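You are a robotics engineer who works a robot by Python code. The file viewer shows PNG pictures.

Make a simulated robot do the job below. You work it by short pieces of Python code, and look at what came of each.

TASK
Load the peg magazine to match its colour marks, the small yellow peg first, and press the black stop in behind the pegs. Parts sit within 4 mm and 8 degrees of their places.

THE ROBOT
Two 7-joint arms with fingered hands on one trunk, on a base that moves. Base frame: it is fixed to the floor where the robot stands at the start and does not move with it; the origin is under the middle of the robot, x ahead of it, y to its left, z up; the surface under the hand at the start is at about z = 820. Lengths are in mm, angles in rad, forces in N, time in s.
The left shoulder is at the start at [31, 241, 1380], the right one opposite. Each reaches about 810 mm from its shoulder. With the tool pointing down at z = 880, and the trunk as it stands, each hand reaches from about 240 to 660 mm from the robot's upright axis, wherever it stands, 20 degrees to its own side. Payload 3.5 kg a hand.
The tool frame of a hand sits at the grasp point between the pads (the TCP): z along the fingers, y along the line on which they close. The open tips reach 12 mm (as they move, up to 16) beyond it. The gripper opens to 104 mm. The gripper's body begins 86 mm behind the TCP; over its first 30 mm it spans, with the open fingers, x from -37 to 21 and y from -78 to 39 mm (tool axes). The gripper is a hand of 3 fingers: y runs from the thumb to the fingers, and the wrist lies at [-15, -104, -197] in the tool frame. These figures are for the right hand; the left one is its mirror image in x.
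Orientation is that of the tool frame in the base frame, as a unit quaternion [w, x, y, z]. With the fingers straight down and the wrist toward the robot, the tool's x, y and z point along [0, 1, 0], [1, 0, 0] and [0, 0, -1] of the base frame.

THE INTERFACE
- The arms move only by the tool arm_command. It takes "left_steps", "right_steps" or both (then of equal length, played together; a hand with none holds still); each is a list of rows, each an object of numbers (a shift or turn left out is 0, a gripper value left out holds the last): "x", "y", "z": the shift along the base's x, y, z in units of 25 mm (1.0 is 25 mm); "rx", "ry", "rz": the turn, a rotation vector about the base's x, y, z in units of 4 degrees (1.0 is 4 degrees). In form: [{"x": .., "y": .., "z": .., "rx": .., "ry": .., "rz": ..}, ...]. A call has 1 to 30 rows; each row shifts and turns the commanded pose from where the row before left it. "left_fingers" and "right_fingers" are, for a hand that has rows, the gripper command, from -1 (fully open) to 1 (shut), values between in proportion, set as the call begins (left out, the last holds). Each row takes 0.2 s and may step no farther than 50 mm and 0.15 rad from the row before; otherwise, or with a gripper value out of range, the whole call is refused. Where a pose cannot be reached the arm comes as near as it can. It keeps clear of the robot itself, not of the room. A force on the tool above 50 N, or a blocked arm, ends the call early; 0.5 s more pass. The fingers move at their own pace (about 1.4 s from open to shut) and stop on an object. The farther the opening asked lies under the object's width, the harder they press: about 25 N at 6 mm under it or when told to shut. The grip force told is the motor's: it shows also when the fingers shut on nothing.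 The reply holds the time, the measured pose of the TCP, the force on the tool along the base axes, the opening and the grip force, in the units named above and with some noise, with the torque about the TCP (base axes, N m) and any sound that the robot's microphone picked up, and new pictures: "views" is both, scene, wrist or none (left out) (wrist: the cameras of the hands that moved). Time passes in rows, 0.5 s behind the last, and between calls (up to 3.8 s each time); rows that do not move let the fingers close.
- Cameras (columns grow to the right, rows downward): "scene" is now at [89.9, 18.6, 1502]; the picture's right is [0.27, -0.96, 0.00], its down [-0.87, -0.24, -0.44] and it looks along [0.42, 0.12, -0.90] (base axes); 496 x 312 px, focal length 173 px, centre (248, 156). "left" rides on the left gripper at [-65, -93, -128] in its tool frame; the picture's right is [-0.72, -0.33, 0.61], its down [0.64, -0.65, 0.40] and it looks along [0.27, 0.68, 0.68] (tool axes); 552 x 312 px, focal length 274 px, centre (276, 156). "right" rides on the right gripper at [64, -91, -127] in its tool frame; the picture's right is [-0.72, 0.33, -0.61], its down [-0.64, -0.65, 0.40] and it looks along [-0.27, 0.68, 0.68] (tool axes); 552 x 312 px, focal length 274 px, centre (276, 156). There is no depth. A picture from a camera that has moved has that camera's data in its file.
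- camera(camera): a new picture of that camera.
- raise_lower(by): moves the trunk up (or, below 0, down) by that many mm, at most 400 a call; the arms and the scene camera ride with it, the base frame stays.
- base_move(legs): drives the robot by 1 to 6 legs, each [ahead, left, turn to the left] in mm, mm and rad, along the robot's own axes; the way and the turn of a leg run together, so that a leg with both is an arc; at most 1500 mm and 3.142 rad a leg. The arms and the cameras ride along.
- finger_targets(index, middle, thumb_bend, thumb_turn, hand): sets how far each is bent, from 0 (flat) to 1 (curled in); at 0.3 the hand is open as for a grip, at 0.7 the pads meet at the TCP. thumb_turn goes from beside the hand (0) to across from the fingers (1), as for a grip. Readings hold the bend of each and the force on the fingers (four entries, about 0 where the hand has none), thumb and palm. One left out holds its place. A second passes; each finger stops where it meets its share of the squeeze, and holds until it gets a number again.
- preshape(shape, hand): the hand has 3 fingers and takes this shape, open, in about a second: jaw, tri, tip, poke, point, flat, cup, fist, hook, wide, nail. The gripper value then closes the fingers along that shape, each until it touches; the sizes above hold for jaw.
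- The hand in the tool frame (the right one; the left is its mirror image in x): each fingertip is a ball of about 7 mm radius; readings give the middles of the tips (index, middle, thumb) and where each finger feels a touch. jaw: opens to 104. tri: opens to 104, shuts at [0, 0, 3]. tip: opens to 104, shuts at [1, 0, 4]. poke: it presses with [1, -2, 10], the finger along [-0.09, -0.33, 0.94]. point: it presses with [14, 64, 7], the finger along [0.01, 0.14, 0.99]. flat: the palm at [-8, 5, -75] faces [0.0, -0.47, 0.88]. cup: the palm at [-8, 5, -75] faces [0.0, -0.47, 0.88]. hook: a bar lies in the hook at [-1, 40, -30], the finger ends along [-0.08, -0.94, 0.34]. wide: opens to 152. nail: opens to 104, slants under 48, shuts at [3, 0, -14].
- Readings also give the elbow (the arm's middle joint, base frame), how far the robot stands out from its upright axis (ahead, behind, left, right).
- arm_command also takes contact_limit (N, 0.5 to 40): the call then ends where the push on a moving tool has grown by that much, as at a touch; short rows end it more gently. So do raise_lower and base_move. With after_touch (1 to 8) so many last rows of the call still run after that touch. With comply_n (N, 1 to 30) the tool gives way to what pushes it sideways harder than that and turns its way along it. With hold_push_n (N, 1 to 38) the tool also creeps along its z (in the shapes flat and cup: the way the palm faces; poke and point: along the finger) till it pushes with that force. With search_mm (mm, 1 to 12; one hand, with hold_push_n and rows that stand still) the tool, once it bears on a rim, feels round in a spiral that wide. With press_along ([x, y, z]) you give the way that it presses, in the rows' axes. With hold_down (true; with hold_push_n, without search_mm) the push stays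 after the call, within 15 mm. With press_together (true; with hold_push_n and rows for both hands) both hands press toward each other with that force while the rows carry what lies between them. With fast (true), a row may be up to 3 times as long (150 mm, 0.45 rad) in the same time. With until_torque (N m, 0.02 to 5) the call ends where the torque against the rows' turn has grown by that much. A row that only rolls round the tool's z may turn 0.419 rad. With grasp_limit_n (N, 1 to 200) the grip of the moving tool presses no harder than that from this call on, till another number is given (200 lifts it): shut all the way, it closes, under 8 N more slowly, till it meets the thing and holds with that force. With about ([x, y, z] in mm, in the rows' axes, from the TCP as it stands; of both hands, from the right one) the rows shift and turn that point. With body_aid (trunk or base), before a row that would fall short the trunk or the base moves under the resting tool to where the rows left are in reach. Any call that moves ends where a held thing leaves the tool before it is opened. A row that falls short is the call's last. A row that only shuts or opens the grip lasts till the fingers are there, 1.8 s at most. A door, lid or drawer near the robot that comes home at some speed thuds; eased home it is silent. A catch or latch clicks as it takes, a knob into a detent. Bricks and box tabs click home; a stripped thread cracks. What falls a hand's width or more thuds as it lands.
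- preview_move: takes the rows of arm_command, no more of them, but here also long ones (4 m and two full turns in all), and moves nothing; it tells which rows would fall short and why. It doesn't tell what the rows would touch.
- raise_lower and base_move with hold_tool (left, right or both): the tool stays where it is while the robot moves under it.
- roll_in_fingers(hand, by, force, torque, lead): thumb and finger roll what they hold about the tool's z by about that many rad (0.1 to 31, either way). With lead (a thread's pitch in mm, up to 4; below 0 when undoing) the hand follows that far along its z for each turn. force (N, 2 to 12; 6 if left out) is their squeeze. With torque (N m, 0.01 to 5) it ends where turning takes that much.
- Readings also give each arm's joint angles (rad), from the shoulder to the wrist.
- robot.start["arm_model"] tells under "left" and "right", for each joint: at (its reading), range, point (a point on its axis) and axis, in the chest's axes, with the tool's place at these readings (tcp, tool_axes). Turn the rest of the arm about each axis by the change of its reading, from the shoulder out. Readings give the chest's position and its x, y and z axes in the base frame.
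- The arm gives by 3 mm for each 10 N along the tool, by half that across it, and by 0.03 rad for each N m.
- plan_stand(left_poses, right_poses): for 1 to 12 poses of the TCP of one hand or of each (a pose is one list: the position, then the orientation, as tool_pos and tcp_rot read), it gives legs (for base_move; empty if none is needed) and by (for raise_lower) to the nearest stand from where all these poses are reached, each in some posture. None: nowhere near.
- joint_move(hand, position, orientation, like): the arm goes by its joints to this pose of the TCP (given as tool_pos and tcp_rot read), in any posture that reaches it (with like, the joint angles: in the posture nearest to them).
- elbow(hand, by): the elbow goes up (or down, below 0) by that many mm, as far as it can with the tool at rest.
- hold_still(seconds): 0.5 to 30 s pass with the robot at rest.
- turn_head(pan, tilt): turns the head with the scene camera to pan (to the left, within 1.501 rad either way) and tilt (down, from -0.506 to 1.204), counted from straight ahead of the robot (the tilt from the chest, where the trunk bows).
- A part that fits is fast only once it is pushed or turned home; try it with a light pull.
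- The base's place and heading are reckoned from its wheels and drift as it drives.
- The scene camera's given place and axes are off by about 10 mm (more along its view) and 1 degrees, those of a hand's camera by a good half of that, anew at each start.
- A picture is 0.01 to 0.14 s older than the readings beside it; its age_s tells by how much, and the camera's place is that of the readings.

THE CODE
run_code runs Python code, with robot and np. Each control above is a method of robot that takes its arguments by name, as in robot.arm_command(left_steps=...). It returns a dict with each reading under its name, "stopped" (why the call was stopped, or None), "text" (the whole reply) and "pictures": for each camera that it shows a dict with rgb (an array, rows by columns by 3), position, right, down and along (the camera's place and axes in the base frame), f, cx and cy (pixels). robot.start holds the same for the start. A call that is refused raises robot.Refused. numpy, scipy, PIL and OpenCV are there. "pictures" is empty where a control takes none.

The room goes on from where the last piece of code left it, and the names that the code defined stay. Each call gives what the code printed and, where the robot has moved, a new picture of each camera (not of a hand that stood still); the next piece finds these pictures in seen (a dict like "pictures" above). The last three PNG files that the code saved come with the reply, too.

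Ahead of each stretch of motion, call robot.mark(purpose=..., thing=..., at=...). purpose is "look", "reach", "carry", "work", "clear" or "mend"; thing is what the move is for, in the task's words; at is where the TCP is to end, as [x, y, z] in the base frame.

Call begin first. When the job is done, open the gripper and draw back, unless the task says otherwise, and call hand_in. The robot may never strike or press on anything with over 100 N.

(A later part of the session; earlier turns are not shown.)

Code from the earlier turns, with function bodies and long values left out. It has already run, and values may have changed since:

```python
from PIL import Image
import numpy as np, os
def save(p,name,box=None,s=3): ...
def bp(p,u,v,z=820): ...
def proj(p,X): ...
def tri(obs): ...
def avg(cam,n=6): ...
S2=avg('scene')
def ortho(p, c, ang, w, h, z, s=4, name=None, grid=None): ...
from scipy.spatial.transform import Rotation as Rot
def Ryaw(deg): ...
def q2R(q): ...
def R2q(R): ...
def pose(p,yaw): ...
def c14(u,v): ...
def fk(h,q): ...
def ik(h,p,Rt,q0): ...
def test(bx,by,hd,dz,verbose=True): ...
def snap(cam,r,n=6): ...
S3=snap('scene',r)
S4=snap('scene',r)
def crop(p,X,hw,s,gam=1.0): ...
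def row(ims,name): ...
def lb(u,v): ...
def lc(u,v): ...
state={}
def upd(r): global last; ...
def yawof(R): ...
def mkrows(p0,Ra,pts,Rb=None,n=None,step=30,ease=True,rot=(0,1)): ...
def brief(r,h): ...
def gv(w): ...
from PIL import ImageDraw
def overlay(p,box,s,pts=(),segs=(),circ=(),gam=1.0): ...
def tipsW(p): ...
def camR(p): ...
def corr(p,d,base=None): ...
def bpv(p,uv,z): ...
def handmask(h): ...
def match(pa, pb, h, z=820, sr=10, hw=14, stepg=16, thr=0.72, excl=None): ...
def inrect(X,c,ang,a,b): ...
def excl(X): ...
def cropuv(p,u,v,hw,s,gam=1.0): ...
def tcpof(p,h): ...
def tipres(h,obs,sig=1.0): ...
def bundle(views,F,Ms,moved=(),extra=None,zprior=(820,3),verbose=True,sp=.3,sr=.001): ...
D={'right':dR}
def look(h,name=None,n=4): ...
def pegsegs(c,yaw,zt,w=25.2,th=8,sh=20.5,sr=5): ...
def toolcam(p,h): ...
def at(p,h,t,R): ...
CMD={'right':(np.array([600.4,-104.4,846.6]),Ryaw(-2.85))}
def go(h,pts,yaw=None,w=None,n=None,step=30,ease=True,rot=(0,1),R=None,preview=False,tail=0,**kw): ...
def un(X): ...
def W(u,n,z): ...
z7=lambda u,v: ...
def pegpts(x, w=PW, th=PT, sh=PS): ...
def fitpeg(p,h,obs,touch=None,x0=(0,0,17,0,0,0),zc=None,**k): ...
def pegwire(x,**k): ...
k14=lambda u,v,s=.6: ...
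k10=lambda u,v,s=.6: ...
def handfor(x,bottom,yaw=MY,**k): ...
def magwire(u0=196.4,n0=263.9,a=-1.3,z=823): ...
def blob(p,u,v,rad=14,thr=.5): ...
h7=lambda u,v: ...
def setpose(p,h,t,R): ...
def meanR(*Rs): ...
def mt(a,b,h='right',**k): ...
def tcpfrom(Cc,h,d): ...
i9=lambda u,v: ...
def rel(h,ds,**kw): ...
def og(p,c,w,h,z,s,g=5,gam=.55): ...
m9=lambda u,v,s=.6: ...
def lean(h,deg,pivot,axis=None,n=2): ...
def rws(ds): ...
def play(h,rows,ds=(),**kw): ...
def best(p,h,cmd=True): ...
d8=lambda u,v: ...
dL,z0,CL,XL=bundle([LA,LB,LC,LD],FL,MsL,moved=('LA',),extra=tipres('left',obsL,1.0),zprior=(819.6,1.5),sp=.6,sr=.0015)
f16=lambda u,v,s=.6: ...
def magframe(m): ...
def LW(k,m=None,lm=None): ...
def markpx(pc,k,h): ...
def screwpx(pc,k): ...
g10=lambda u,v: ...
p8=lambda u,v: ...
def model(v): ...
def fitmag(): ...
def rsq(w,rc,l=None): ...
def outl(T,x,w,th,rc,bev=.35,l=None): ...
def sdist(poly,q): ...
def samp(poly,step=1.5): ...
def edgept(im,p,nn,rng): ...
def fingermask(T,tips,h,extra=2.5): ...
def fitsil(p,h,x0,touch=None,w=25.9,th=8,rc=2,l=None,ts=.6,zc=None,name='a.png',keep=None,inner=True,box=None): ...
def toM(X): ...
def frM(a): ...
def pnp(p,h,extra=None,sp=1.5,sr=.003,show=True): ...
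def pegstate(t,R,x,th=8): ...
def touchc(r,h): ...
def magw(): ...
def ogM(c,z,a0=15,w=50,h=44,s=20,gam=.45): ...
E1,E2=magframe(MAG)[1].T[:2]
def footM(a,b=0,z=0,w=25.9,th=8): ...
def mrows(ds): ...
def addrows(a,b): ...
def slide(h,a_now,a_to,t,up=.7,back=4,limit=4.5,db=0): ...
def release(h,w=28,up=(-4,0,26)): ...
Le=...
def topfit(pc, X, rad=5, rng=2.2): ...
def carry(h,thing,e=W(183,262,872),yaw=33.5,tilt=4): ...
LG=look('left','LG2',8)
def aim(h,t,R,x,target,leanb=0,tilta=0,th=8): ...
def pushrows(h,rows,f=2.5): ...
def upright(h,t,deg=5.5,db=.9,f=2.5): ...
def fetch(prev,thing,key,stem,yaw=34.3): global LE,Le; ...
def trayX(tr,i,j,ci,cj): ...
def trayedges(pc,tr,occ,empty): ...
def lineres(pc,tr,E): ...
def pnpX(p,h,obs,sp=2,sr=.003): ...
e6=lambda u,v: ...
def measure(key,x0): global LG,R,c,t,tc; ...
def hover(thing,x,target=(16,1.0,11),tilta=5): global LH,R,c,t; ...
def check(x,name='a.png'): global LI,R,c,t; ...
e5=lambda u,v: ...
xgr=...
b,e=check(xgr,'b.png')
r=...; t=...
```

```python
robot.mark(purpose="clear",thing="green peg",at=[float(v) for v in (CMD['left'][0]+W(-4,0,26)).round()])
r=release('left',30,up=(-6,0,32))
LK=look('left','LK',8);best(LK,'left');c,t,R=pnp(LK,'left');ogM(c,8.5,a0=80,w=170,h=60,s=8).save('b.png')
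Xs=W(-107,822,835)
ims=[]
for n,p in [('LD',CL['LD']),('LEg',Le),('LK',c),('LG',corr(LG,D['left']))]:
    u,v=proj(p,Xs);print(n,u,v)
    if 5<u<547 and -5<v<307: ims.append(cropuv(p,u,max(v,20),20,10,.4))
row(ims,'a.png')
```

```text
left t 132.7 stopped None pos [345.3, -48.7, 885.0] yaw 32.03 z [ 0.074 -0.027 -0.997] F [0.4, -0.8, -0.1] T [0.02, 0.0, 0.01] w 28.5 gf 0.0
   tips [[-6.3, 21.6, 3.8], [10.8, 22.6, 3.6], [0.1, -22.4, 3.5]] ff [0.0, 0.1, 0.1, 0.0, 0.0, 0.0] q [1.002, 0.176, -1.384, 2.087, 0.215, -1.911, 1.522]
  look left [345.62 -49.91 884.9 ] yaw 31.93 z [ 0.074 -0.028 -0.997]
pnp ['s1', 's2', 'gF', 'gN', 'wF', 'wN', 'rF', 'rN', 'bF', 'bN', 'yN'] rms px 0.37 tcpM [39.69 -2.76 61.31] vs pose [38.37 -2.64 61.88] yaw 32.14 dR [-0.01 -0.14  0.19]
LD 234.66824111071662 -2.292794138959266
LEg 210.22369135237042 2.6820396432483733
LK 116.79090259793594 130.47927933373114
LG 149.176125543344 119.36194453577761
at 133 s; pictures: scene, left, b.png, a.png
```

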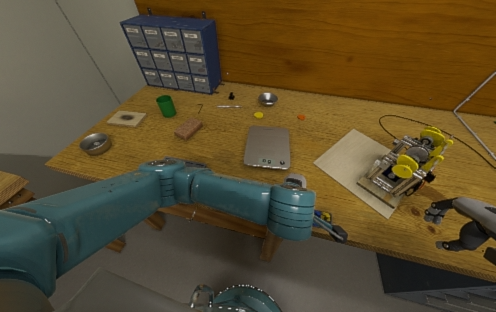

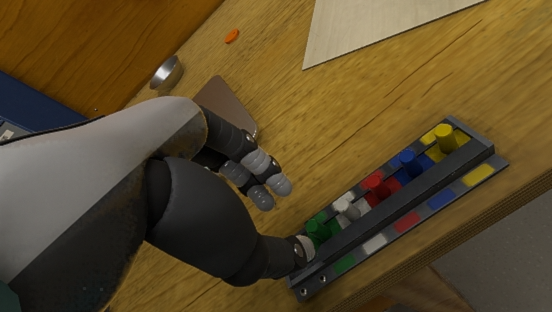

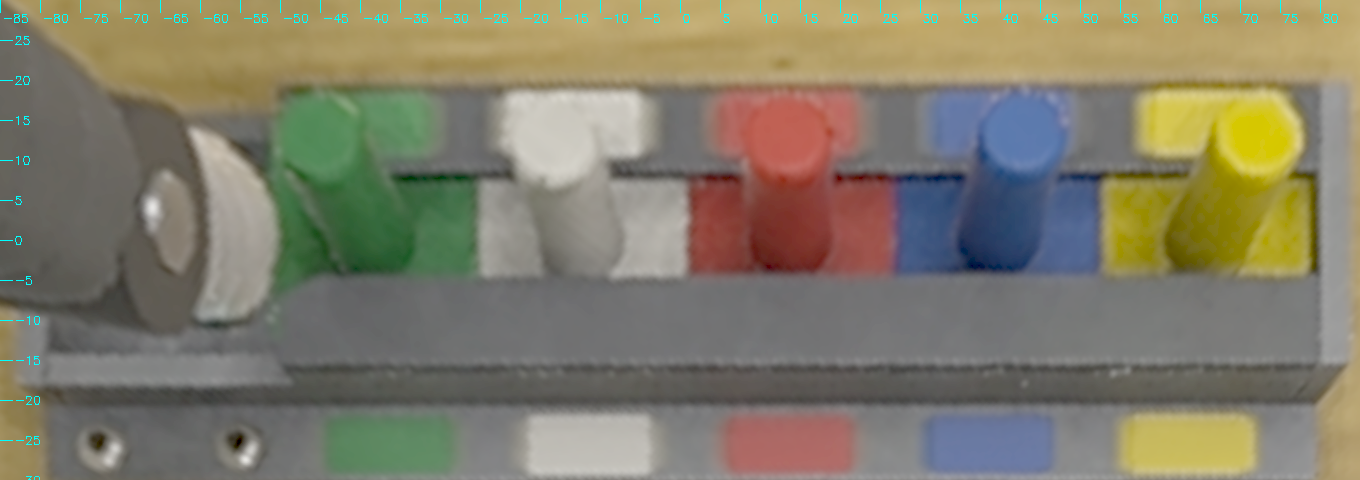

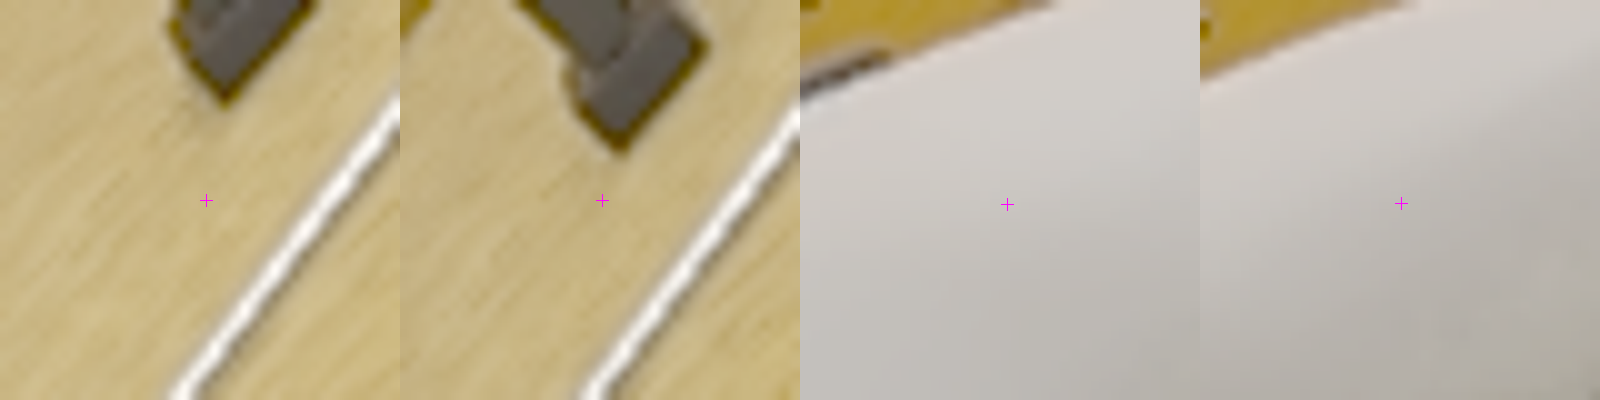

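```python
def poseR(p,R): return [float(x) for x in list(p)+R2q(R)]
def Rt(yaw,tilt): 
    a=np.radians(yaw);return Rot.from_rotvec(np.array([np.sin(a),-np.cos(a),0])*np.radians(tilt)).as_matrix()@Ryaw(yaw)
sp=W(-107,822,853)
for tilt in (0,15,30):
    a=robot.plan_stand(left_poses=[poseR(sp,Rt(34,tilt)),poseR(sp+[0,0,40],Rt(34,tilt))]);print('L',tilt,a['text'].replace('\n',' '))
    a=robot.plan_stand(left_poses=[poseR(sp,Rt(34,tilt)),poseR(W(210,262,853),Rt(33,tilt))]);print('L both',tilt,a['text'].replace('\n',' '))
    a=robot.plan_stand(right_poses=[poseR(sp,Rt(34,tilt))]);print('R',tilt,a['text'].replace('\n',' '))
print(last['stands out'],last['chest position'],last['robot x, y, heading'],un(np.r_[last['robot x, y, heading'][:2],0]))
for n,(u,v) in dict(leg=(795,780),leg2=(485,690),beamR=(790,712),beamL=(465,630),saw=(365,755),drawer=(1155,878),wall=(300,575),wall2=(70,810)).items(): print(n,un(bp(S4,u/3,v/3,0)).round())
print(un(bp(S4,620/3,622/3,820)),un(bp(S4,160/3,490/3,820)),un(bp(S4,440/3,258/3,820)),'cab',un(bp(S4,637/3,280/3,820)),un(bp(S4,662/3,245/3,820)),'wall',un(bp(S4,800/3,262/3,820)))
print('cup',un(bp(S4,507/3,340/3,820)),'bowl',un(bp(S4,803/3,305/3,820)),'stop',un(bp(S4,695/3,293/3,825)))
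```

```text
L 0 legs: [[150.0, 150.0, 0.0], [0.0, 0.0, -0.524]] by: -100.0
L both 0 legs: [[150.0, 225.0, 0.0], [0.0, 0.0, -0.524]] by: -100.0
R 0 legs: [[150.0, 225.0, 0.0], [0.0, 0.0, 1.047]] by: -100.0
L 15 legs: [[150.0, 75.0, 0.0], [0.0, 0.0, -0.524]] by: -100.0
L both 15 legs: [[75.0, 225.0, 0.0], [0.0, 0.0, -0.524]] by: -200.0
R 15 legs: [[150.0, 300.0, 0.0], [0.0, 0.0, 0.524]] by: -100.0
L 30 legs: [[150.0, 75.0, 0.0], [0.0, 0.0, -0.262]] by: -100.0
L both 30 legs: [[0.0, 225.0, 0.0], [0.0, 0.0, -0.524]] by: -200.0
R 30 legs: [[150.0, 300.0, 0.0], [0.0, 0.0, 0.524]] by: -100.0
[462.0, 240.0, 331.0, 607.0] [32.5, -201.2, 1191.7] [-12.6, -227.8, 0.527] [ 181.809 -137.83     0.   ]
leg [222. 284.   0.]
leg2 [-559.  299.    0.]
beamR [186. 423.   0.]
beamL [-697.  426.    0.]
saw [-748.  106.    0.]
drawer [957. 282.   0.]
wall [-1256.   464.     0.]
wall2 [-1294.  -133.     0.]
[-13.631 223.768 820.   ] [-646.766  254.725  820.   ] [-668.045  869.871  820.   ] cab [-247.5    880.137  820.   ] [-248.283 1027.043  820.   ] wall [  45.552 1021.853  820.   ]
cup [-388.165  646.206  820.   ] bowl [ 76.362 866.427 820.   ] stop [-122.648  852.501  825.   ]
at 133 s; pictures: scene
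```

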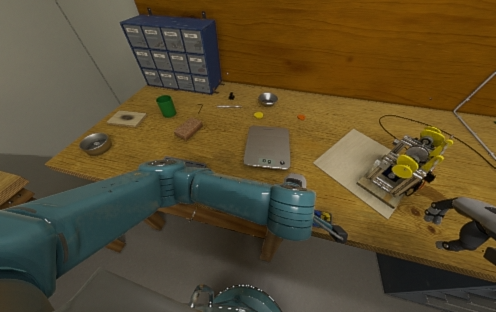

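```python
qL=np.array(last['left_joint angles'])
def test2(u,n,hd,dz,poses):
    Rz=Rot.from_euler('z',hd,degrees=True).as_matrix();k=-dz/190
    c=W(u,n,0)+Rz@np.array([14+38*k,0,1381+dz]);Rc=Rz@Rot.from_euler('y',0.03+.109*k).as_matrix()
    out=[]
    for p,R in poses:
        q,e,m=ik('left',Rc.T@(p-c),Rc.T@R,qL);el=Rc@fk('left',q)[2][3]+c
        out.append('e%.0f m%.2f j2 %.2f j4 %.2f j6 %.2f elz%.0f'%(e,m,q[1],q[3],q[5],el[2]))
    print((u,n,hd,dz),' | '.join(out))
ps=[(W(-107,828,853),Rt(34,0)),(W(-107,828,853),Rt(34,10)),(W(210,262,853),Rt(33,0)),(W(210,262,865),Rt(33,6))]
for a in [(182,-138,30.2,-190),(0,-10,0,-190),(-30,-10,0,-190),(-60,-10,0,-190),(-60,-10,-10,-190),(0,-10,8,-190),(-40,0,0,-290),(-80,-10,0,-250)]: test2(*a,ps)
```

```text
(182, -138, 30.2, -190) e184 m0.16 j2 0.23 j4 0.20 j6 -0.50 elz1120 | e165 m0.16 j2 0.23 j4 0.20 j6 -0.37 elz1112 | e0 m0.28 j2 0.23 j4 2.05 j6 -1.73 elz1076 | e0 m0.19 j2 0.21 j4 2.10 j6 -1.82 elz1073
(0, -10, 0, -190) e0 m0.75 j2 0.82 j4 0.78 j6 -0.91 elz1087 | e0 m1.00 j2 0.94 j4 1.03 j6 -0.79 elz1083 | e0 m0.11 j2 -0.13 j4 1.92 j6 -1.89 elz1130 | e0 m0.05 j2 -0.35 j4 1.92 j6 -1.93 elz913
(-30, -10, 0, -190) e0 m0.71 j2 0.76 j4 0.75 j6 -0.93 elz1087 | e0 m0.97 j2 0.87 j4 1.01 j6 -0.83 elz1079 | e0 m0.12 j2 -0.17 j4 1.79 j6 -1.89 elz1123 | e0 m0.02 j2 -0.38 j4 1.79 j6 -1.98 elz920
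(-60, -10, 0, -190) e0 m0.65 j2 0.68 j4 0.69 j6 -0.93 elz1089 | e0 m0.93 j2 0.80 j4 0.97 j6 -0.86 elz1076 | e0 m0.12 j2 -0.22 j4 1.65 j6 -1.89 elz1113 | e3 m0.00 j2 -0.40 j4 1.66 j6 -2.01 elz930
(-60, -10, -10, -190) e0 m0.97 j2 1.05 j4 1.00 j6 -0.94 elz1095 | e0 m1.16 j2 1.14 j4 1.20 j6 -0.84 elz1098 | e0 m0.00 j2 -0.37 j4 1.81 j6 -2.01 elz919 | e0 m0.00 j2 -0.37 j4 1.80 j6 -2.01 elz920
(0, -10, 8, -190) e1 m0.18 j2 0.41 j4 0.21 j6 -0.77 elz1115 | e0 m0.75 j2 0.65 j4 0.79 j6 -0.76 elz1078 | e0 m0.10 j2 -0.22 j4 1.82 j6 -1.91 elz1112 | e0 m0.02 j2 -0.38 j4 1.82 j6 -1.93 elz918
(-40, 0, 0, -290) e0 m0.81 j2 0.96 j4 1.15 j6 -1.20 elz1026 | e0 m0.90 j2 1.05 j4 1.35 j6 -1.10 elz1017 | e0 m0.13 j2 -0.27 j4 1.89 j6 -1.77 elz1150 | e0 m0.06 j2 -0.34 j4 1.88 j6 -1.82 elz1164
(-80, -10, 0, -250) e0 m0.87 j2 0.76 j4 0.91 j6 -1.11 elz1049 | e0 m0.97 j2 0.86 j4 1.15 j6 -1.03 elz1037 | e0 m0.11 j2 -0.29 j4 1.66 j6 -1.84 elz1124 | e0 m0.05 j2 -0.35 j4 1.65 j6 -1.89 elz1136
at 133 s; pictures: none, as the robot has not moved
```

```python
S5=avg('scene',4)
row([Image.fromarray(np.asarray(p['rgb']).astype(np.uint8)).crop((150,220,350,312)).resize((800,368),Image.BICUBIC) for p in (S3,S5)],'a.png')
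Image.fromarray(np.asarray(S2['rgb']).astype(np.uint8)).crop((150,220,350,312)).resize((800,368),Image.BICUBIC).save('b.png')
b0=np.array([-12.7,-227.8,0]);Rz=Rot.from_euler('z',.527).as_matrix()
for nm,p,uv in [('S3',S3,(240,278)),('S5',S5,(243,286))]:
    print(nm,[((bp(p,*uv,z)-b0)@Rz).round() for z in (300,500,700,900,1100)])
```

```text
S3 [array([221., 109., 300.]), array([203.,  96., 500.]), array([185.,  82., 700.]), array([167.,  68., 900.]), array([ 149.,   55., 1100.])]
S5 [array([229.,  72., 300.]), array([216.,  63., 500.]), array([203.,  54., 700.]), array([190.,  45., 900.]), array([ 177.,   37., 1100.])]
at 133 s; pictures: a.png, b.png
```

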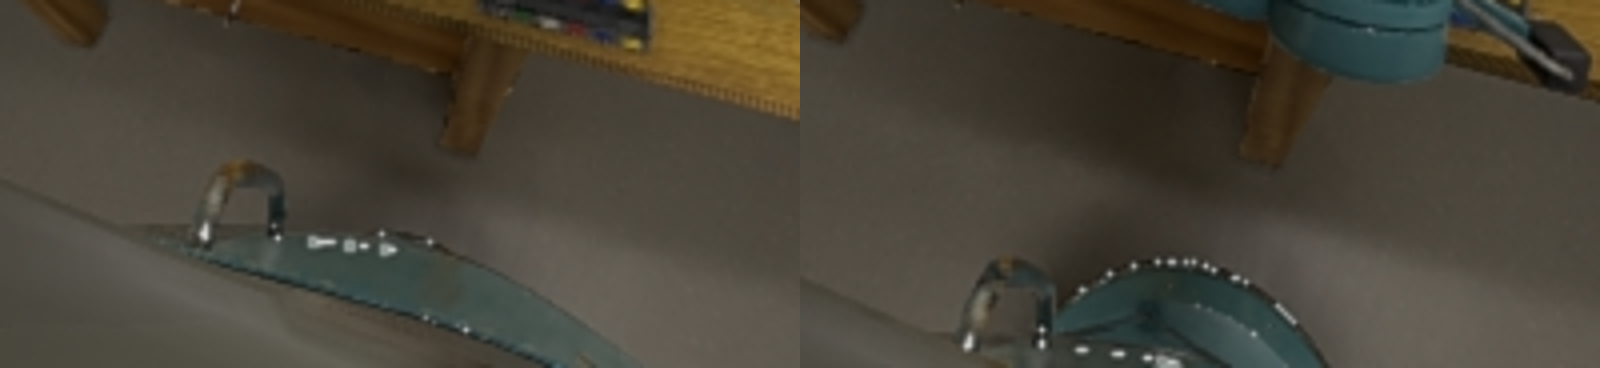

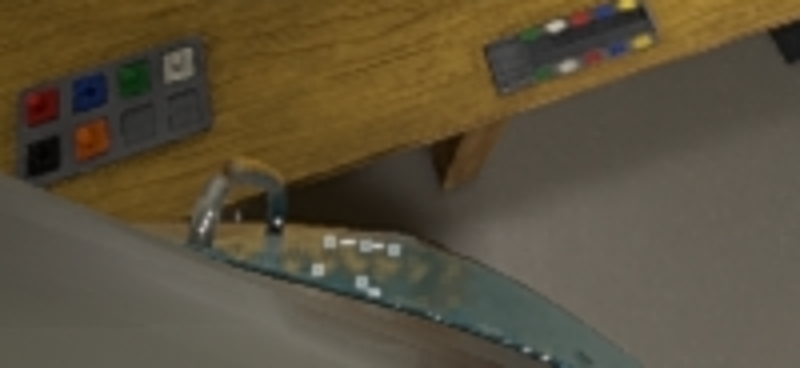

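```python
def arcleg(dst,hd):
    x,y,h=last['robot x, y, heading'];th=hd-h
    d=np.array([[np.cos(h),np.sin(h)],[-np.sin(h),np.cos(h)]])@(np.array(dst[:2])-[x,y])
    V=np.array([[np.sin(th),-(1-np.cos(th))],[1-np.cos(th),np.sin(th)]])/th
    leg=np.linalg.solve(V,d)
    Rh=np.array([[np.cos(h),-np.sin(h)],[np.sin(h),np.cos(h)]])
    for f in (.25,.5,.75,1):
        t=th*f;Vf=np.array([[np.sin(t),-(1-np.cos(t))],[1-np.cos(t),np.sin(t)]])/t;b=np.array([x,y])+Rh@Vf@(leg*f)
        Rz=np.array([[np.cos(t),-np.sin(t)],[np.sin(t),np.cos(t)]])
        print('base',un(np.r_[b,0])[:2].round(),*[(k,un(np.r_[b+Rz@(state[k][0][:2]-[x,y]),state[k][0][2]]).round()) for k in ('left','right')])
    return [float(leg[0]),float(leg[1]),float(th)]
STAND=last['robot x, y, heading']
leg=arcleg(W(5,-18,0),0.0);print(leg)
robot.mark(purpose="reach",thing="black stop",at=[395,-50,885])
r=robot.base_move(legs=[leg]);upd(r);brief(r,'left');print(r['robot x, y, heading'],r['text'][-200:])
LM1=look('left','LM1',6);best(LM1,'left',False)
S6=avg('scene',4);save(S6,'s0.png',None,3)
```

```text
base [ 132. -117.] ('left', array([237., 269., 885.])) ('right', array([537., 210., 936.]))
base [ 85. -90.] ('left', array([240., 279., 885.])) ('right', array([530., 181., 936.]))
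base [ 43. -56.] ('left', array([244., 289., 885.])) ('right', array([519., 154., 936.]))
base [  5. -18.] ('left', array([250., 298., 885.])) ('right', array([504., 128., 936.]))
[56.74307440569827, 208.49826481815222, -0.527]
left t 134.7 stopped None pos [388.0, -33.6, 883.8] yaw 1.78 z [ 0.049 -0.059 -0.997] F [-0.5, -0.3, -0.4] T [0.03, 0.02, -0.01] w 28.5 gf 0.2
   tips [[-6.3, 21.6, 3.8], [10.8, 22.6, 3.6], [0.1, -22.4, 3.5]] ff [0.1, 0.0, 0.0, 0.0, 0.0, 0.0] q [1.002, 0.175, -1.384, 2.086, 0.215, -1.909, 1.522]
[-7.9, -12.3, 0.0]  0.0]
stands out: [462.0, 240.0, 330.0, 607.0]
chest position: [41.2, -10.6, 1190.8]
chest axes: [[0.9901, 0.0023, -0.14], [-0.0023, 1.0, 0.0004], [0.14, -0.0001, 0.9901]]
head pan, tilt: [0.3, 0.852]
  look left [388.82 -34.67 885.45] yaw 2.06 z [ 0.049 -0.059 -0.997]
at 135 s; pictures: scene, right, left, s0.png
```

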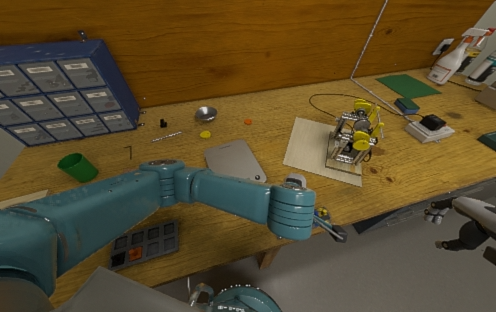

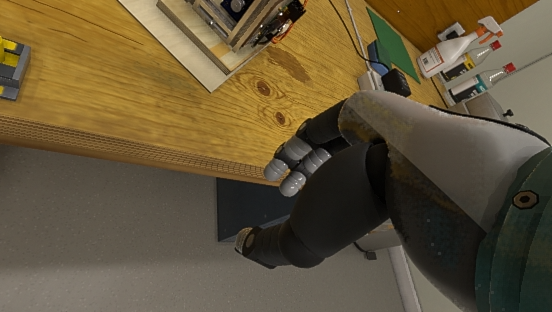

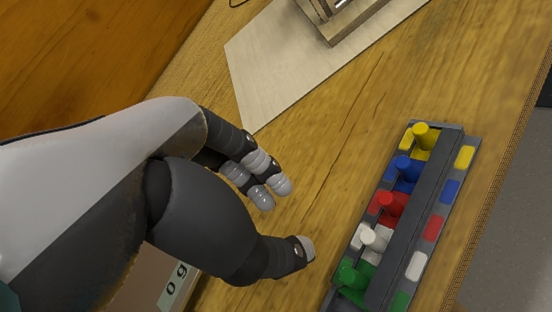

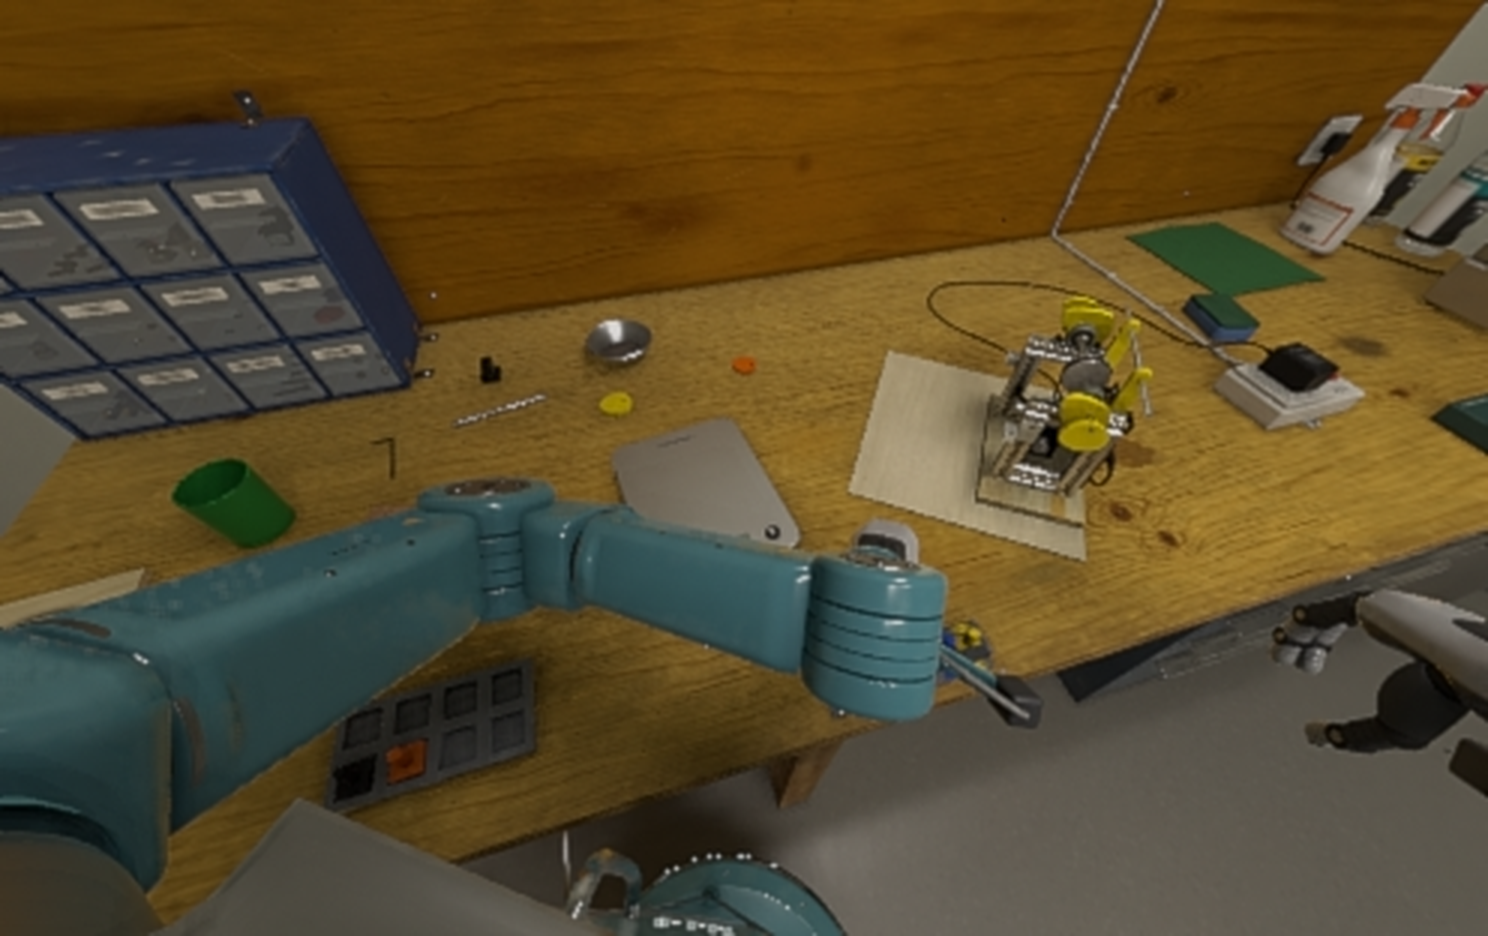

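```python
print(last['text'])
S=avg('scene',6); save(S,'s.png',s=3)
L=look('left','L',6); save(L,'l.png',s=3)
```

```text
t: 134.7
left_tool_pos: [388.0, -33.6, 883.8]
left_tcp_rot: [0.038, 0.696, 0.717, -0.004]
left_contact_force: [-0.5, -0.3, -0.4]
left_ft_torque: [0.03, 0.02, -0.01]
left_grip_width: 28.5
left_grip_force: 0.2
left_shape: jaw
left_bend: [0.58, 0.59, 0.6, 1.0]
left_finger forces: [0.1, 0.0, 0.0, 0.0, 0.0, 0.0]
left_fingertips: [[-6.3, 21.6, 3.8], [10.8, 22.6, 3.6], [0.1, -22.4, 3.5]]
left_joint angles: [1.002, 0.175, -1.384, 2.086, 0.215, -1.909, 1.522]
left_elbow: [292.4, 256.6, 994.6]
right_tool_pos: [389.4, -342.2, 934.8]
right_tcp_rot: [0.002, 0.707, 0.707, -0.004]
right_contact_force: [-0.8, 0.6, -0.3]
right_ft_torque: [0.0, 0.02, 0.01]
right_grip_width: 40.8
right_grip_force: 0.1
right_shape: jaw
right_bend: [0.55, 0.55, 0.54, 1.0]
right_finger forces: [0.0, 0.0, 0.0, 0.0, 0.0, 0.0]
right_fingertips: [[6.1, 28.3, 2.4], [-10.3, 26.8, 3.4], [0.4, -28.5, 2.9]]
right_joint angles: [1.822, 1.56, -1.927, 2.44, -2.33, 1.059, -2.054]
right_elbow: [90.8, -554.1, 1180.3]
trunk travel left (down, up): [-285.0, 469.0]
robot x, y, heading: [-7.9, -12.3, 0.0]
stands out: [462.0, 240.0, 330.0, 607.0]
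chest position: [41.2, -10.6, 1190.8]
chest axes: [[0.9901, 0.0023, -0.14], [-0.0023, 1.0, 0.0004], [0.14, -0.0001, 0.9901]]
head pan, tilt: [0.3, 0.852]
  look left [388.82 -34.67 885.45] yaw 2.06 z [ 0.049 -0.059 -0.997]
at 135 s; pictures: s.png, l.png
```

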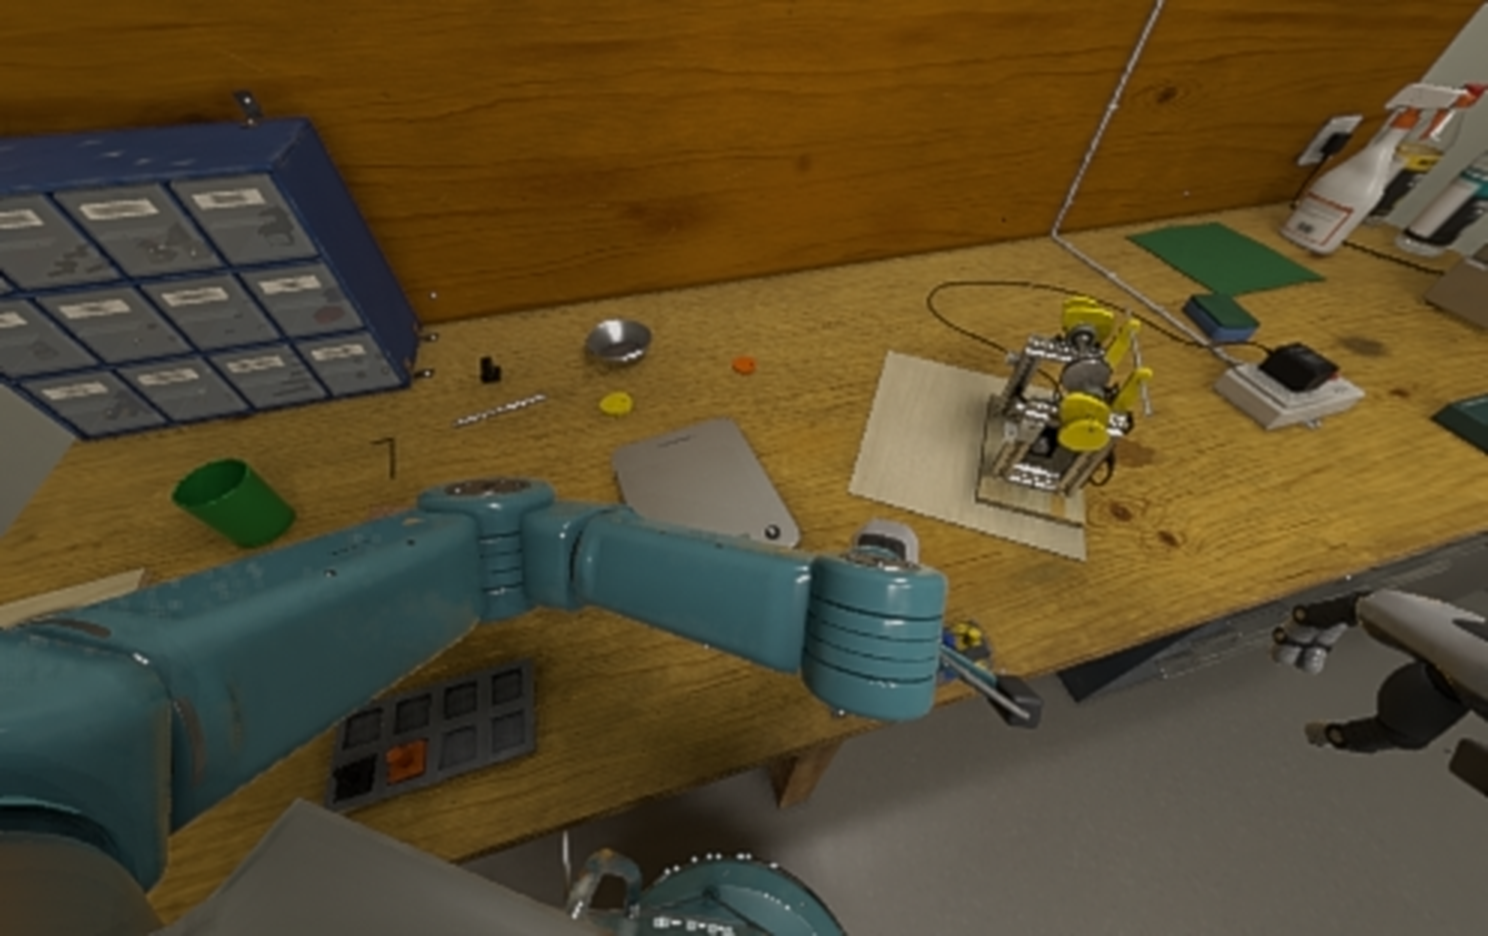

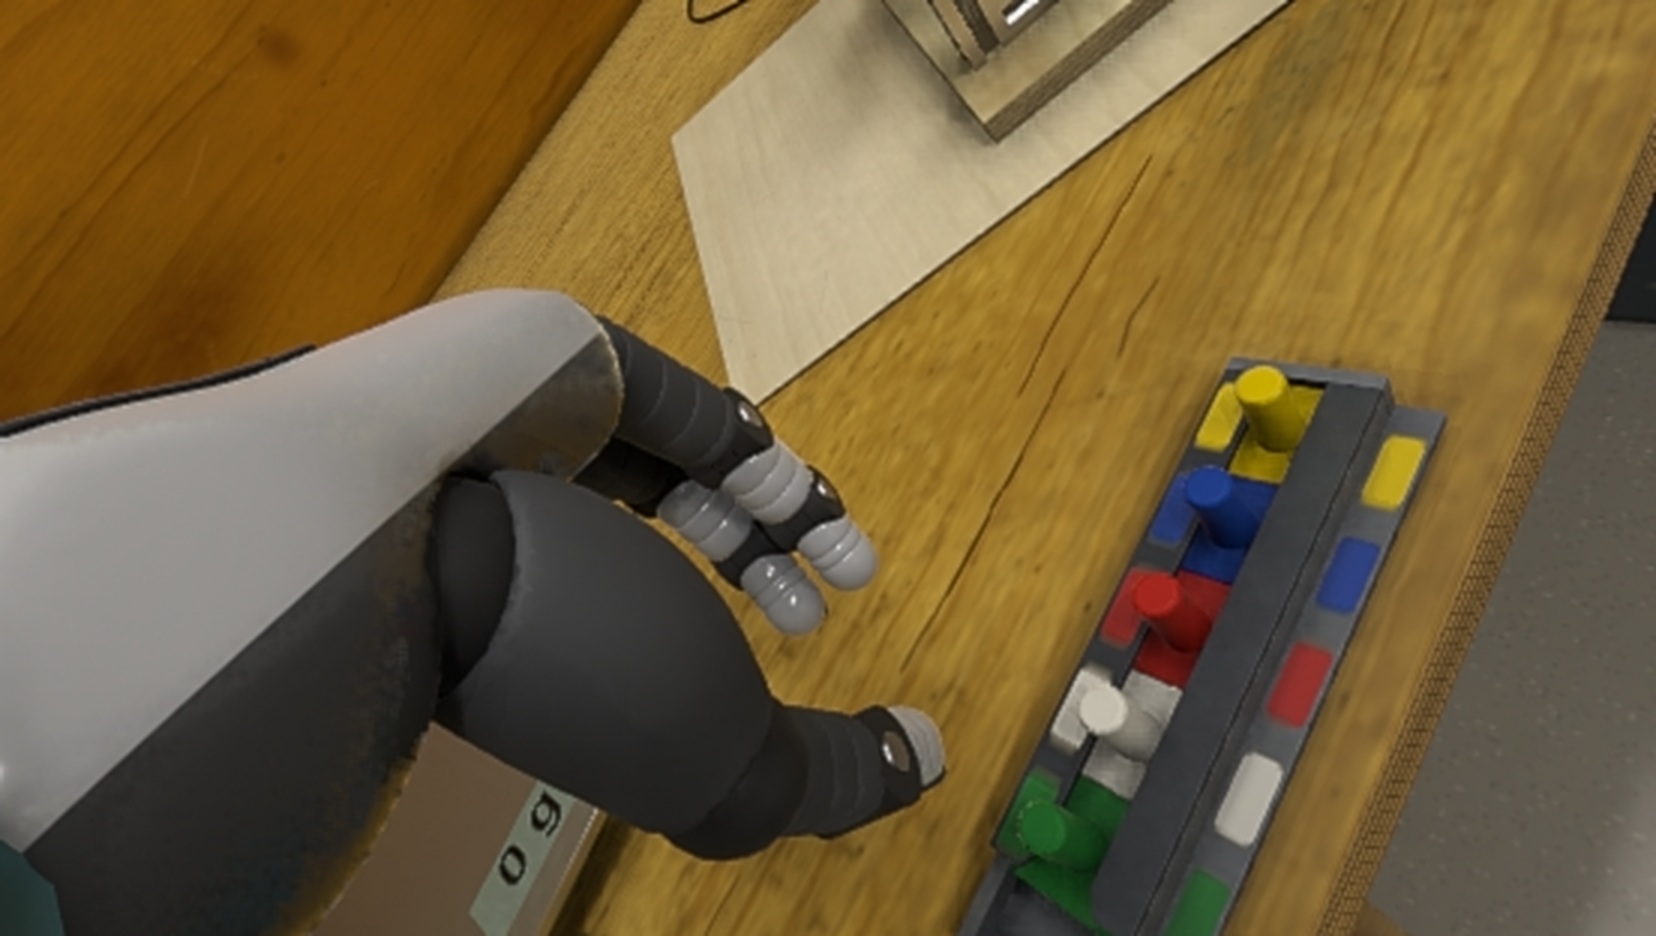

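```python
S=avg('scene',10)
row([cropuv(S,163,123,14,20,.6),cropuv(S,128,256,22,13,.5)],'a.png')
print(D.keys())
for uv,z in [((163.5,126),822),((162.3,119.5),855)]:
    X=bp(S,*uv,z);print(X,un(X))
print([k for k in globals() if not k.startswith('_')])
```

```text
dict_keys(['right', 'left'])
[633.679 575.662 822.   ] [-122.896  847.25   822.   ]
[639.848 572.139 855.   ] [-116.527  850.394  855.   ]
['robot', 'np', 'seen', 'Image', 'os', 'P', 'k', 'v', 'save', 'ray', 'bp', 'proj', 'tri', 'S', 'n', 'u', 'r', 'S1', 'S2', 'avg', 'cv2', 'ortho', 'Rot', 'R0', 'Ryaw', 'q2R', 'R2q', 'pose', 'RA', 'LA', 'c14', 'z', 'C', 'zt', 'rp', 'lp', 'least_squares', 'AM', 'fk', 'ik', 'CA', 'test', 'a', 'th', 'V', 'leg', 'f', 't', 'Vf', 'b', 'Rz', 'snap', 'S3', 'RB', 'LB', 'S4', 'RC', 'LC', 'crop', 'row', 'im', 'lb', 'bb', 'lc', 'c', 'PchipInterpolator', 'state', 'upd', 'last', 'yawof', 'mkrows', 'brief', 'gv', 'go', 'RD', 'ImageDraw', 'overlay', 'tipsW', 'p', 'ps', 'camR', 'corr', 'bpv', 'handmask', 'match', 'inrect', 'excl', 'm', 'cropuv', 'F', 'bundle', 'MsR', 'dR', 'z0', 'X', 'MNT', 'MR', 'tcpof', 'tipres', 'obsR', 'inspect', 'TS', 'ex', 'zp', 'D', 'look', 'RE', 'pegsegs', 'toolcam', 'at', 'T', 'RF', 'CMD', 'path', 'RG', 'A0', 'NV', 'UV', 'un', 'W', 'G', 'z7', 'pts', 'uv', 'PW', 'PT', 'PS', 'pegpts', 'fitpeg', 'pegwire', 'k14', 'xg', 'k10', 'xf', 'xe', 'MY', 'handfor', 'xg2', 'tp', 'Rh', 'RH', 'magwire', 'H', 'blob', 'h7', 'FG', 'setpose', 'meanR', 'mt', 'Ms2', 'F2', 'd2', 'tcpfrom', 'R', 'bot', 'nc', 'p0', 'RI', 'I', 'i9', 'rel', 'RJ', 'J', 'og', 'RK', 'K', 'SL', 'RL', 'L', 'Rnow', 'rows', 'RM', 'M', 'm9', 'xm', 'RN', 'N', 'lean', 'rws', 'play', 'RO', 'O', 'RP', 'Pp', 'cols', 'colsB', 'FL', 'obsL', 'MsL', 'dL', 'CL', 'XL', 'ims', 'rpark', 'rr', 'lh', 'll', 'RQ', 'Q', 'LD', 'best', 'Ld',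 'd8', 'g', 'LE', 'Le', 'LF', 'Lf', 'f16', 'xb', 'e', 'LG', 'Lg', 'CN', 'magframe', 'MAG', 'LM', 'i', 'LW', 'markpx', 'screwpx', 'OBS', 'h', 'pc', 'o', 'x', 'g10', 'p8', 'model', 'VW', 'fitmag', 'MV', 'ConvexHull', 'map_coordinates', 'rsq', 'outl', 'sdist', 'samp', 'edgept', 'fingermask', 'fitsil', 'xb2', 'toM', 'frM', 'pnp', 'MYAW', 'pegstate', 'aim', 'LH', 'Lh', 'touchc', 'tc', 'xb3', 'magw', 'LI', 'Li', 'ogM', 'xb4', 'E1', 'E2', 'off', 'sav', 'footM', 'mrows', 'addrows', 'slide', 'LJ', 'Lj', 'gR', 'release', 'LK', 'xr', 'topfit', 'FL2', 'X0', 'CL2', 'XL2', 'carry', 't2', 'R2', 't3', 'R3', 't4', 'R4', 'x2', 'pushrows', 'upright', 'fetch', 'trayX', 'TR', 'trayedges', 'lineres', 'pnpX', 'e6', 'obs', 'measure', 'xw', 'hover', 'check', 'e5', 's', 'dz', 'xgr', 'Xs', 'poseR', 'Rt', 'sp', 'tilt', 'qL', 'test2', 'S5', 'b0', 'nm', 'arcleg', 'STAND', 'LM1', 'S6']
at 135 s; pictures: a.png
```

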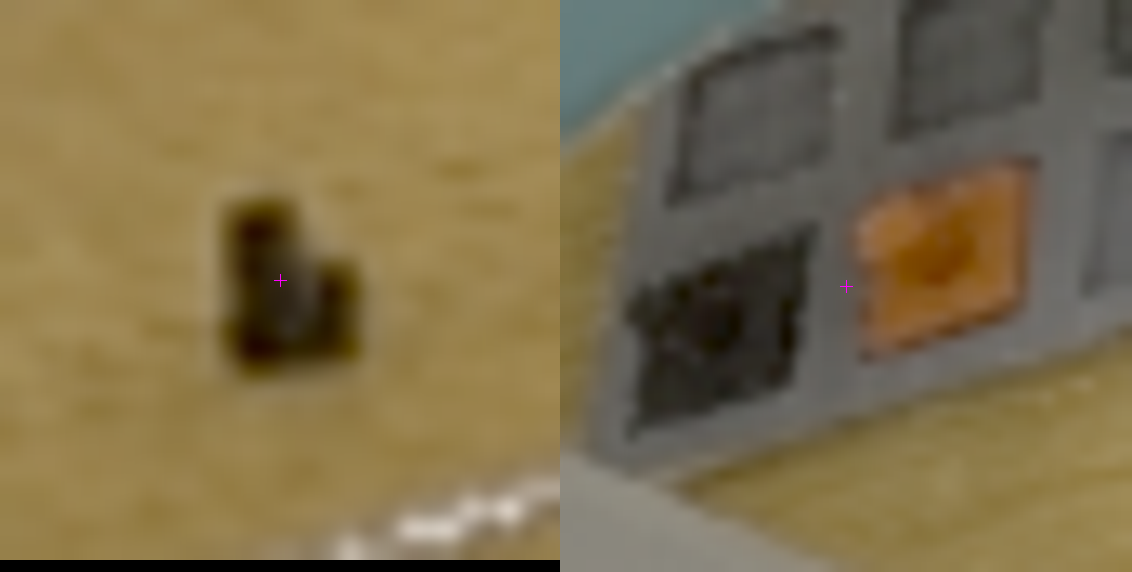

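```python
CMD['left']=state['left'];CMD['right']=state['right']
print(un(CMD['left'][0]))
pth=[W(190,380,915),W(20,600,935),W(-115,800,895)]
go('left',pth,yaw=34,step=45,preview=True)
go('left',pth+[W(-115,840,848)],yaw=34,step=45,preview=True)
for n in (800,825,850): test2(*un(np.r_[-7.9,-12.3,0])[:2],0,-190,[(W(-115,n,895),Ryaw(34)),(W(-115,n,848),Ryaw(34))])
c=toolcam(L,'left')
for X in [(0,30,70),(0,50,70),(0,0,50),(-20,30,70),(-20,0,60),(0,0,28)]:print(X,proj(c,X))
```

```text
[246.168 302.959 885.448]
15 every row is in reach
left fingertips at the last pose, as now bent (base frame): [[620.0, 550.0, 890.0], [610.0, 564.0, 890.0], [579.0, 530.0, 891.0]]
17 every row is in reach
left fingertips at the last pose, as now bent (base frame): [[653.0, 572.0, 843.0], [643.0, 587.0, 843.0], [612.0, 552.0, 844.0]]
(np.float64(5.779538205008112), np.float64(-13.427469535875018), 0, -190) e0 m0.97 j2 1.01 j4 1.10 j6 -1.04 elz1105 | e0 m0.98 j2 0.95 j4 1.01 j6 -0.93 elz1086
(np.float64(5.779538205008112), np.float64(-13.427469535875018), 0, -190) e0 m0.85 j2 0.90 j4 0.88 j6 -1.00 elz1104 | e0 m0.74 j2 0.84 j4 0.77 j6 -0.89 elz1086
(np.float64(5.779538205008112), np.float64(-13.427469535875018), 0, -190) e0 m0.52 j2 0.75 j4 0.56 j6 -0.93 elz1114 | e0 m0.19 j2 0.61 j4 0.22 j6 -0.75 elz1112
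(0, 30, 70) [321.556 208.916]
(0, 50, 70) [312.107 191.858]
(0, 0, 50) [325.306 233.052]
(-20, 30, 70) [339.527 194.982]
(-20, 0, 60) [352.51  220.829]
(0, 0, 28) [309.273 226.054]
at 135 s; pictures: scene
```

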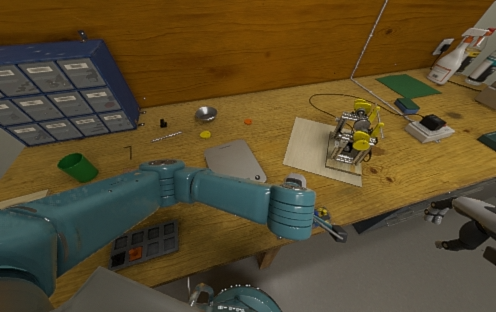

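```python
robot.mark(purpose='reach',thing='black stop',at=[float(x) for x in W(-112,830,848)])
r=go('left',[W(190,380,915),W(20,600,935),W(-112,803,892)],yaw=34,step=42,w=42)
SA=look('left','SA',8);save(SA,'l.png',s=3)
```

```text
Traceback (most recent call last):
  File "code106", line 2, in <module>
    r=go('left',[W(190,380,915),W(20,600,935),W(-112,803,892)],yaw=34,step=42,w=42)
  File "code23", line 11, in go
    r=robot.arm_command(**a,**kw);upd(r);brief(r,h)
Refused: row 7 steps farther than a row can; nothing moved
at 135 s; pictures: scene
```

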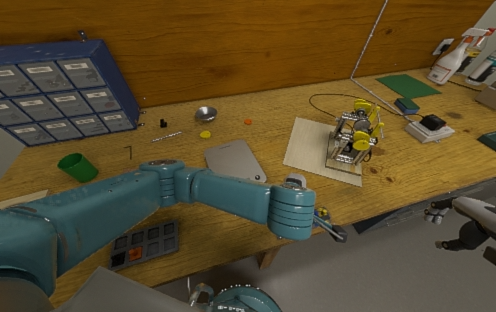

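```python
r=go('left',[W(190,380,915),W(20,600,935),W(-112,803,892)],yaw=34,step=34,w=42)
SA=look('left','SA',8);save(SA,'l.png',s=3)
```

```text
left t 139.2 stopped None pos [602.5, 542.6, 889.6] yaw 33.79 z [ 0.  0. -1.] F [0.4, -0.3, 0.2] T [0.05, 0.01, 0.01] w 39.0 gf 0.1
   tips [[-5.5, 28.4, 3.4], [10.5, 28.8, 3.8], [-0.2, -28.5, 3.1]] ff [0.1, 0.0, 0.0, 0.0, 0.0, 0.1] q [1.098, 0.948, -0.826, 1.065, 0.784, -1.059, 0.665]
  look left [601.37 541.23 890.97] yaw 33.81 z [ 0.002  0.001 -1.   ]
at 139 s; pictures: scene, left, l.png
```

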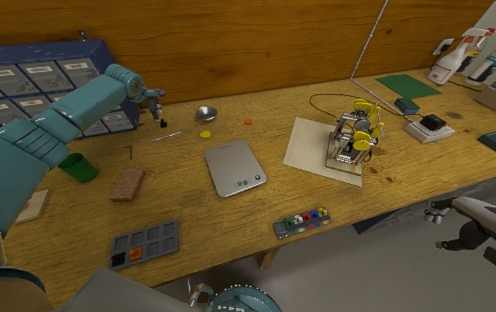

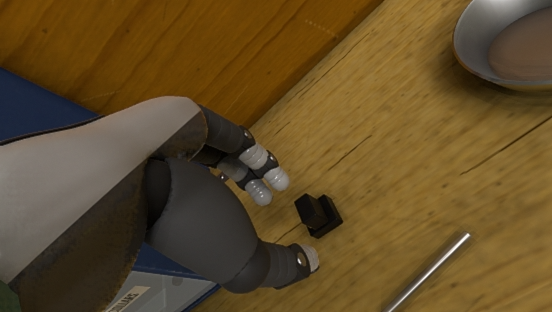

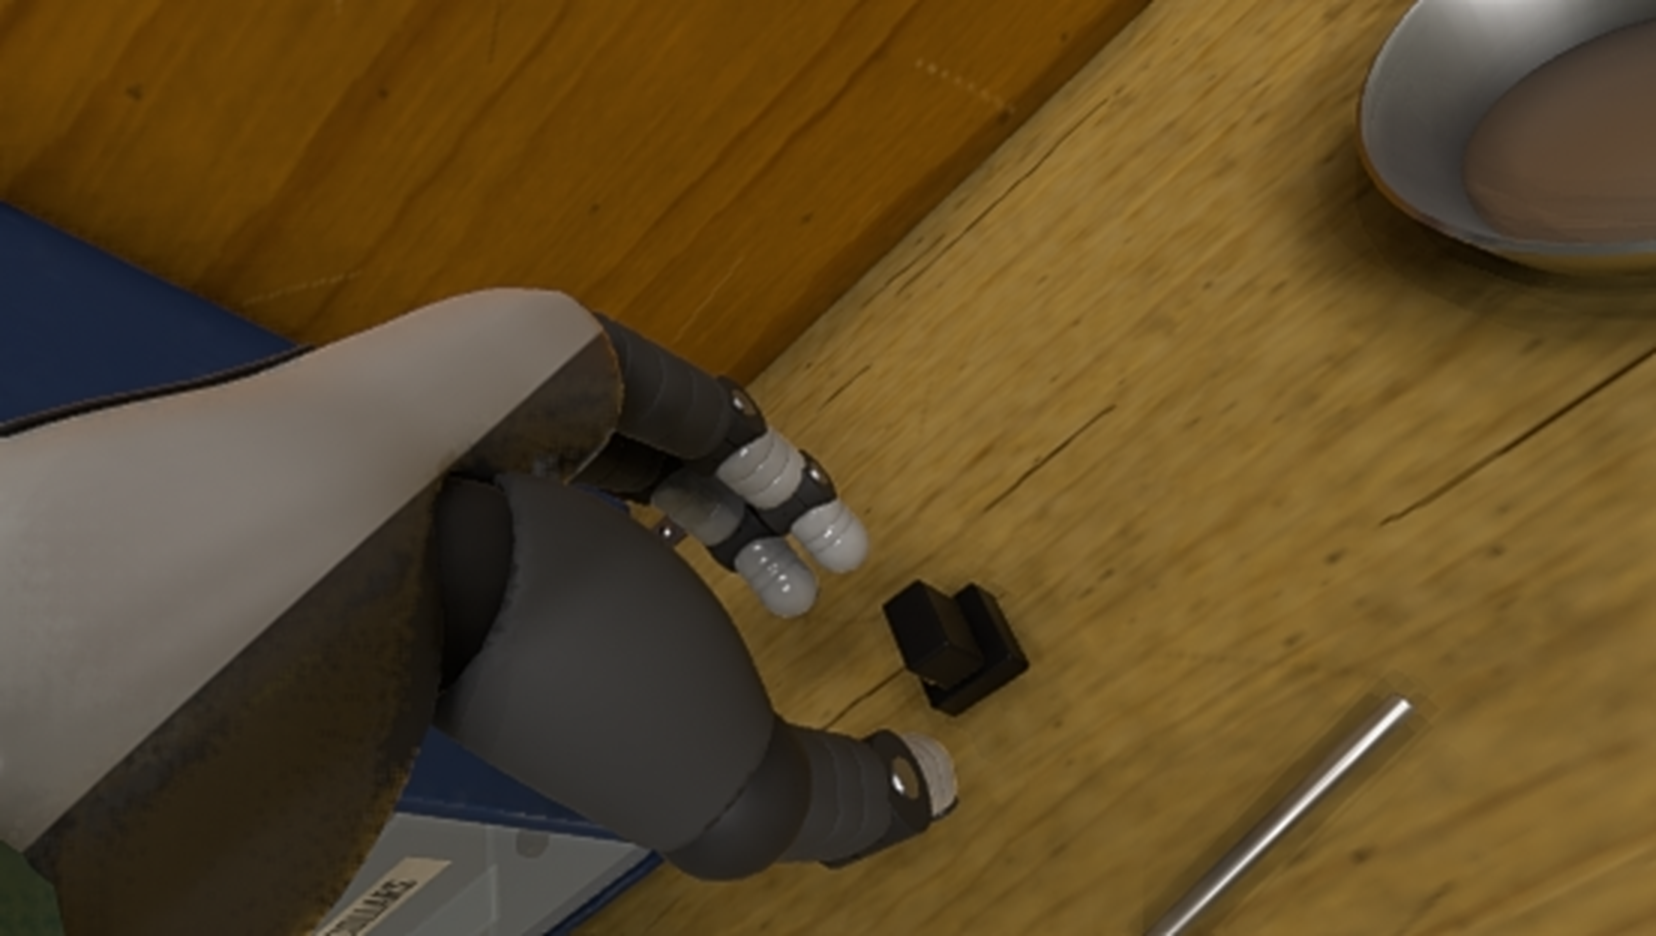

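```python
SA=look('left','SA',30)
Sa=best(SA,'left')
def enh(p,box,s,lo=0,hi=70,gam=.8):
    a=np.clip((np.asarray(p['rgb']).astype(float)-lo)/(hi-lo),0,1)**gam*255
    q=dict(p);q['rgb']=a.astype(np.uint8);return q
def avgf(cam,n):
    return np.mean([robot.camera(camera=cam)['pictures'][cam]['rgb'].astype(float) for i in range(n)],0)
Sa['rgb']=avgf('left',40)
box=(288,186,350,246)
def grid(im,box,s,g=5):
    d=ImageDraw.Draw(im)
    for x in range(box[0]//g*g+g,box[2],g): d.line([(x-box[0])*s,0,(x-box[0])*s,8],fill=(0,255,255));d.text(((x-box[0])*s+2,8),str(x),fill=(0,255,255))
    for y in range(box[1]//g*g+g,box[3],g): d.line([0,(y-box[1])*s,8,(y-box[1])*s],fill=(0,255,255));d.text((10,(y-box[1])*s-4),str(y),fill=(0,255,255))
    return im
grid(overlay(enh(Sa,box,16,5,60),box,16),box,16).save('a.png')
grid(overlay(Sa,box,16,gam=.7),box,16).save('b.png')
```

```text
look left [601.37 541.23 890.97] yaw 33.81 z [ 0.002  0.001 -1.   ]
at 139 s; pictures: a.png, b.png
```

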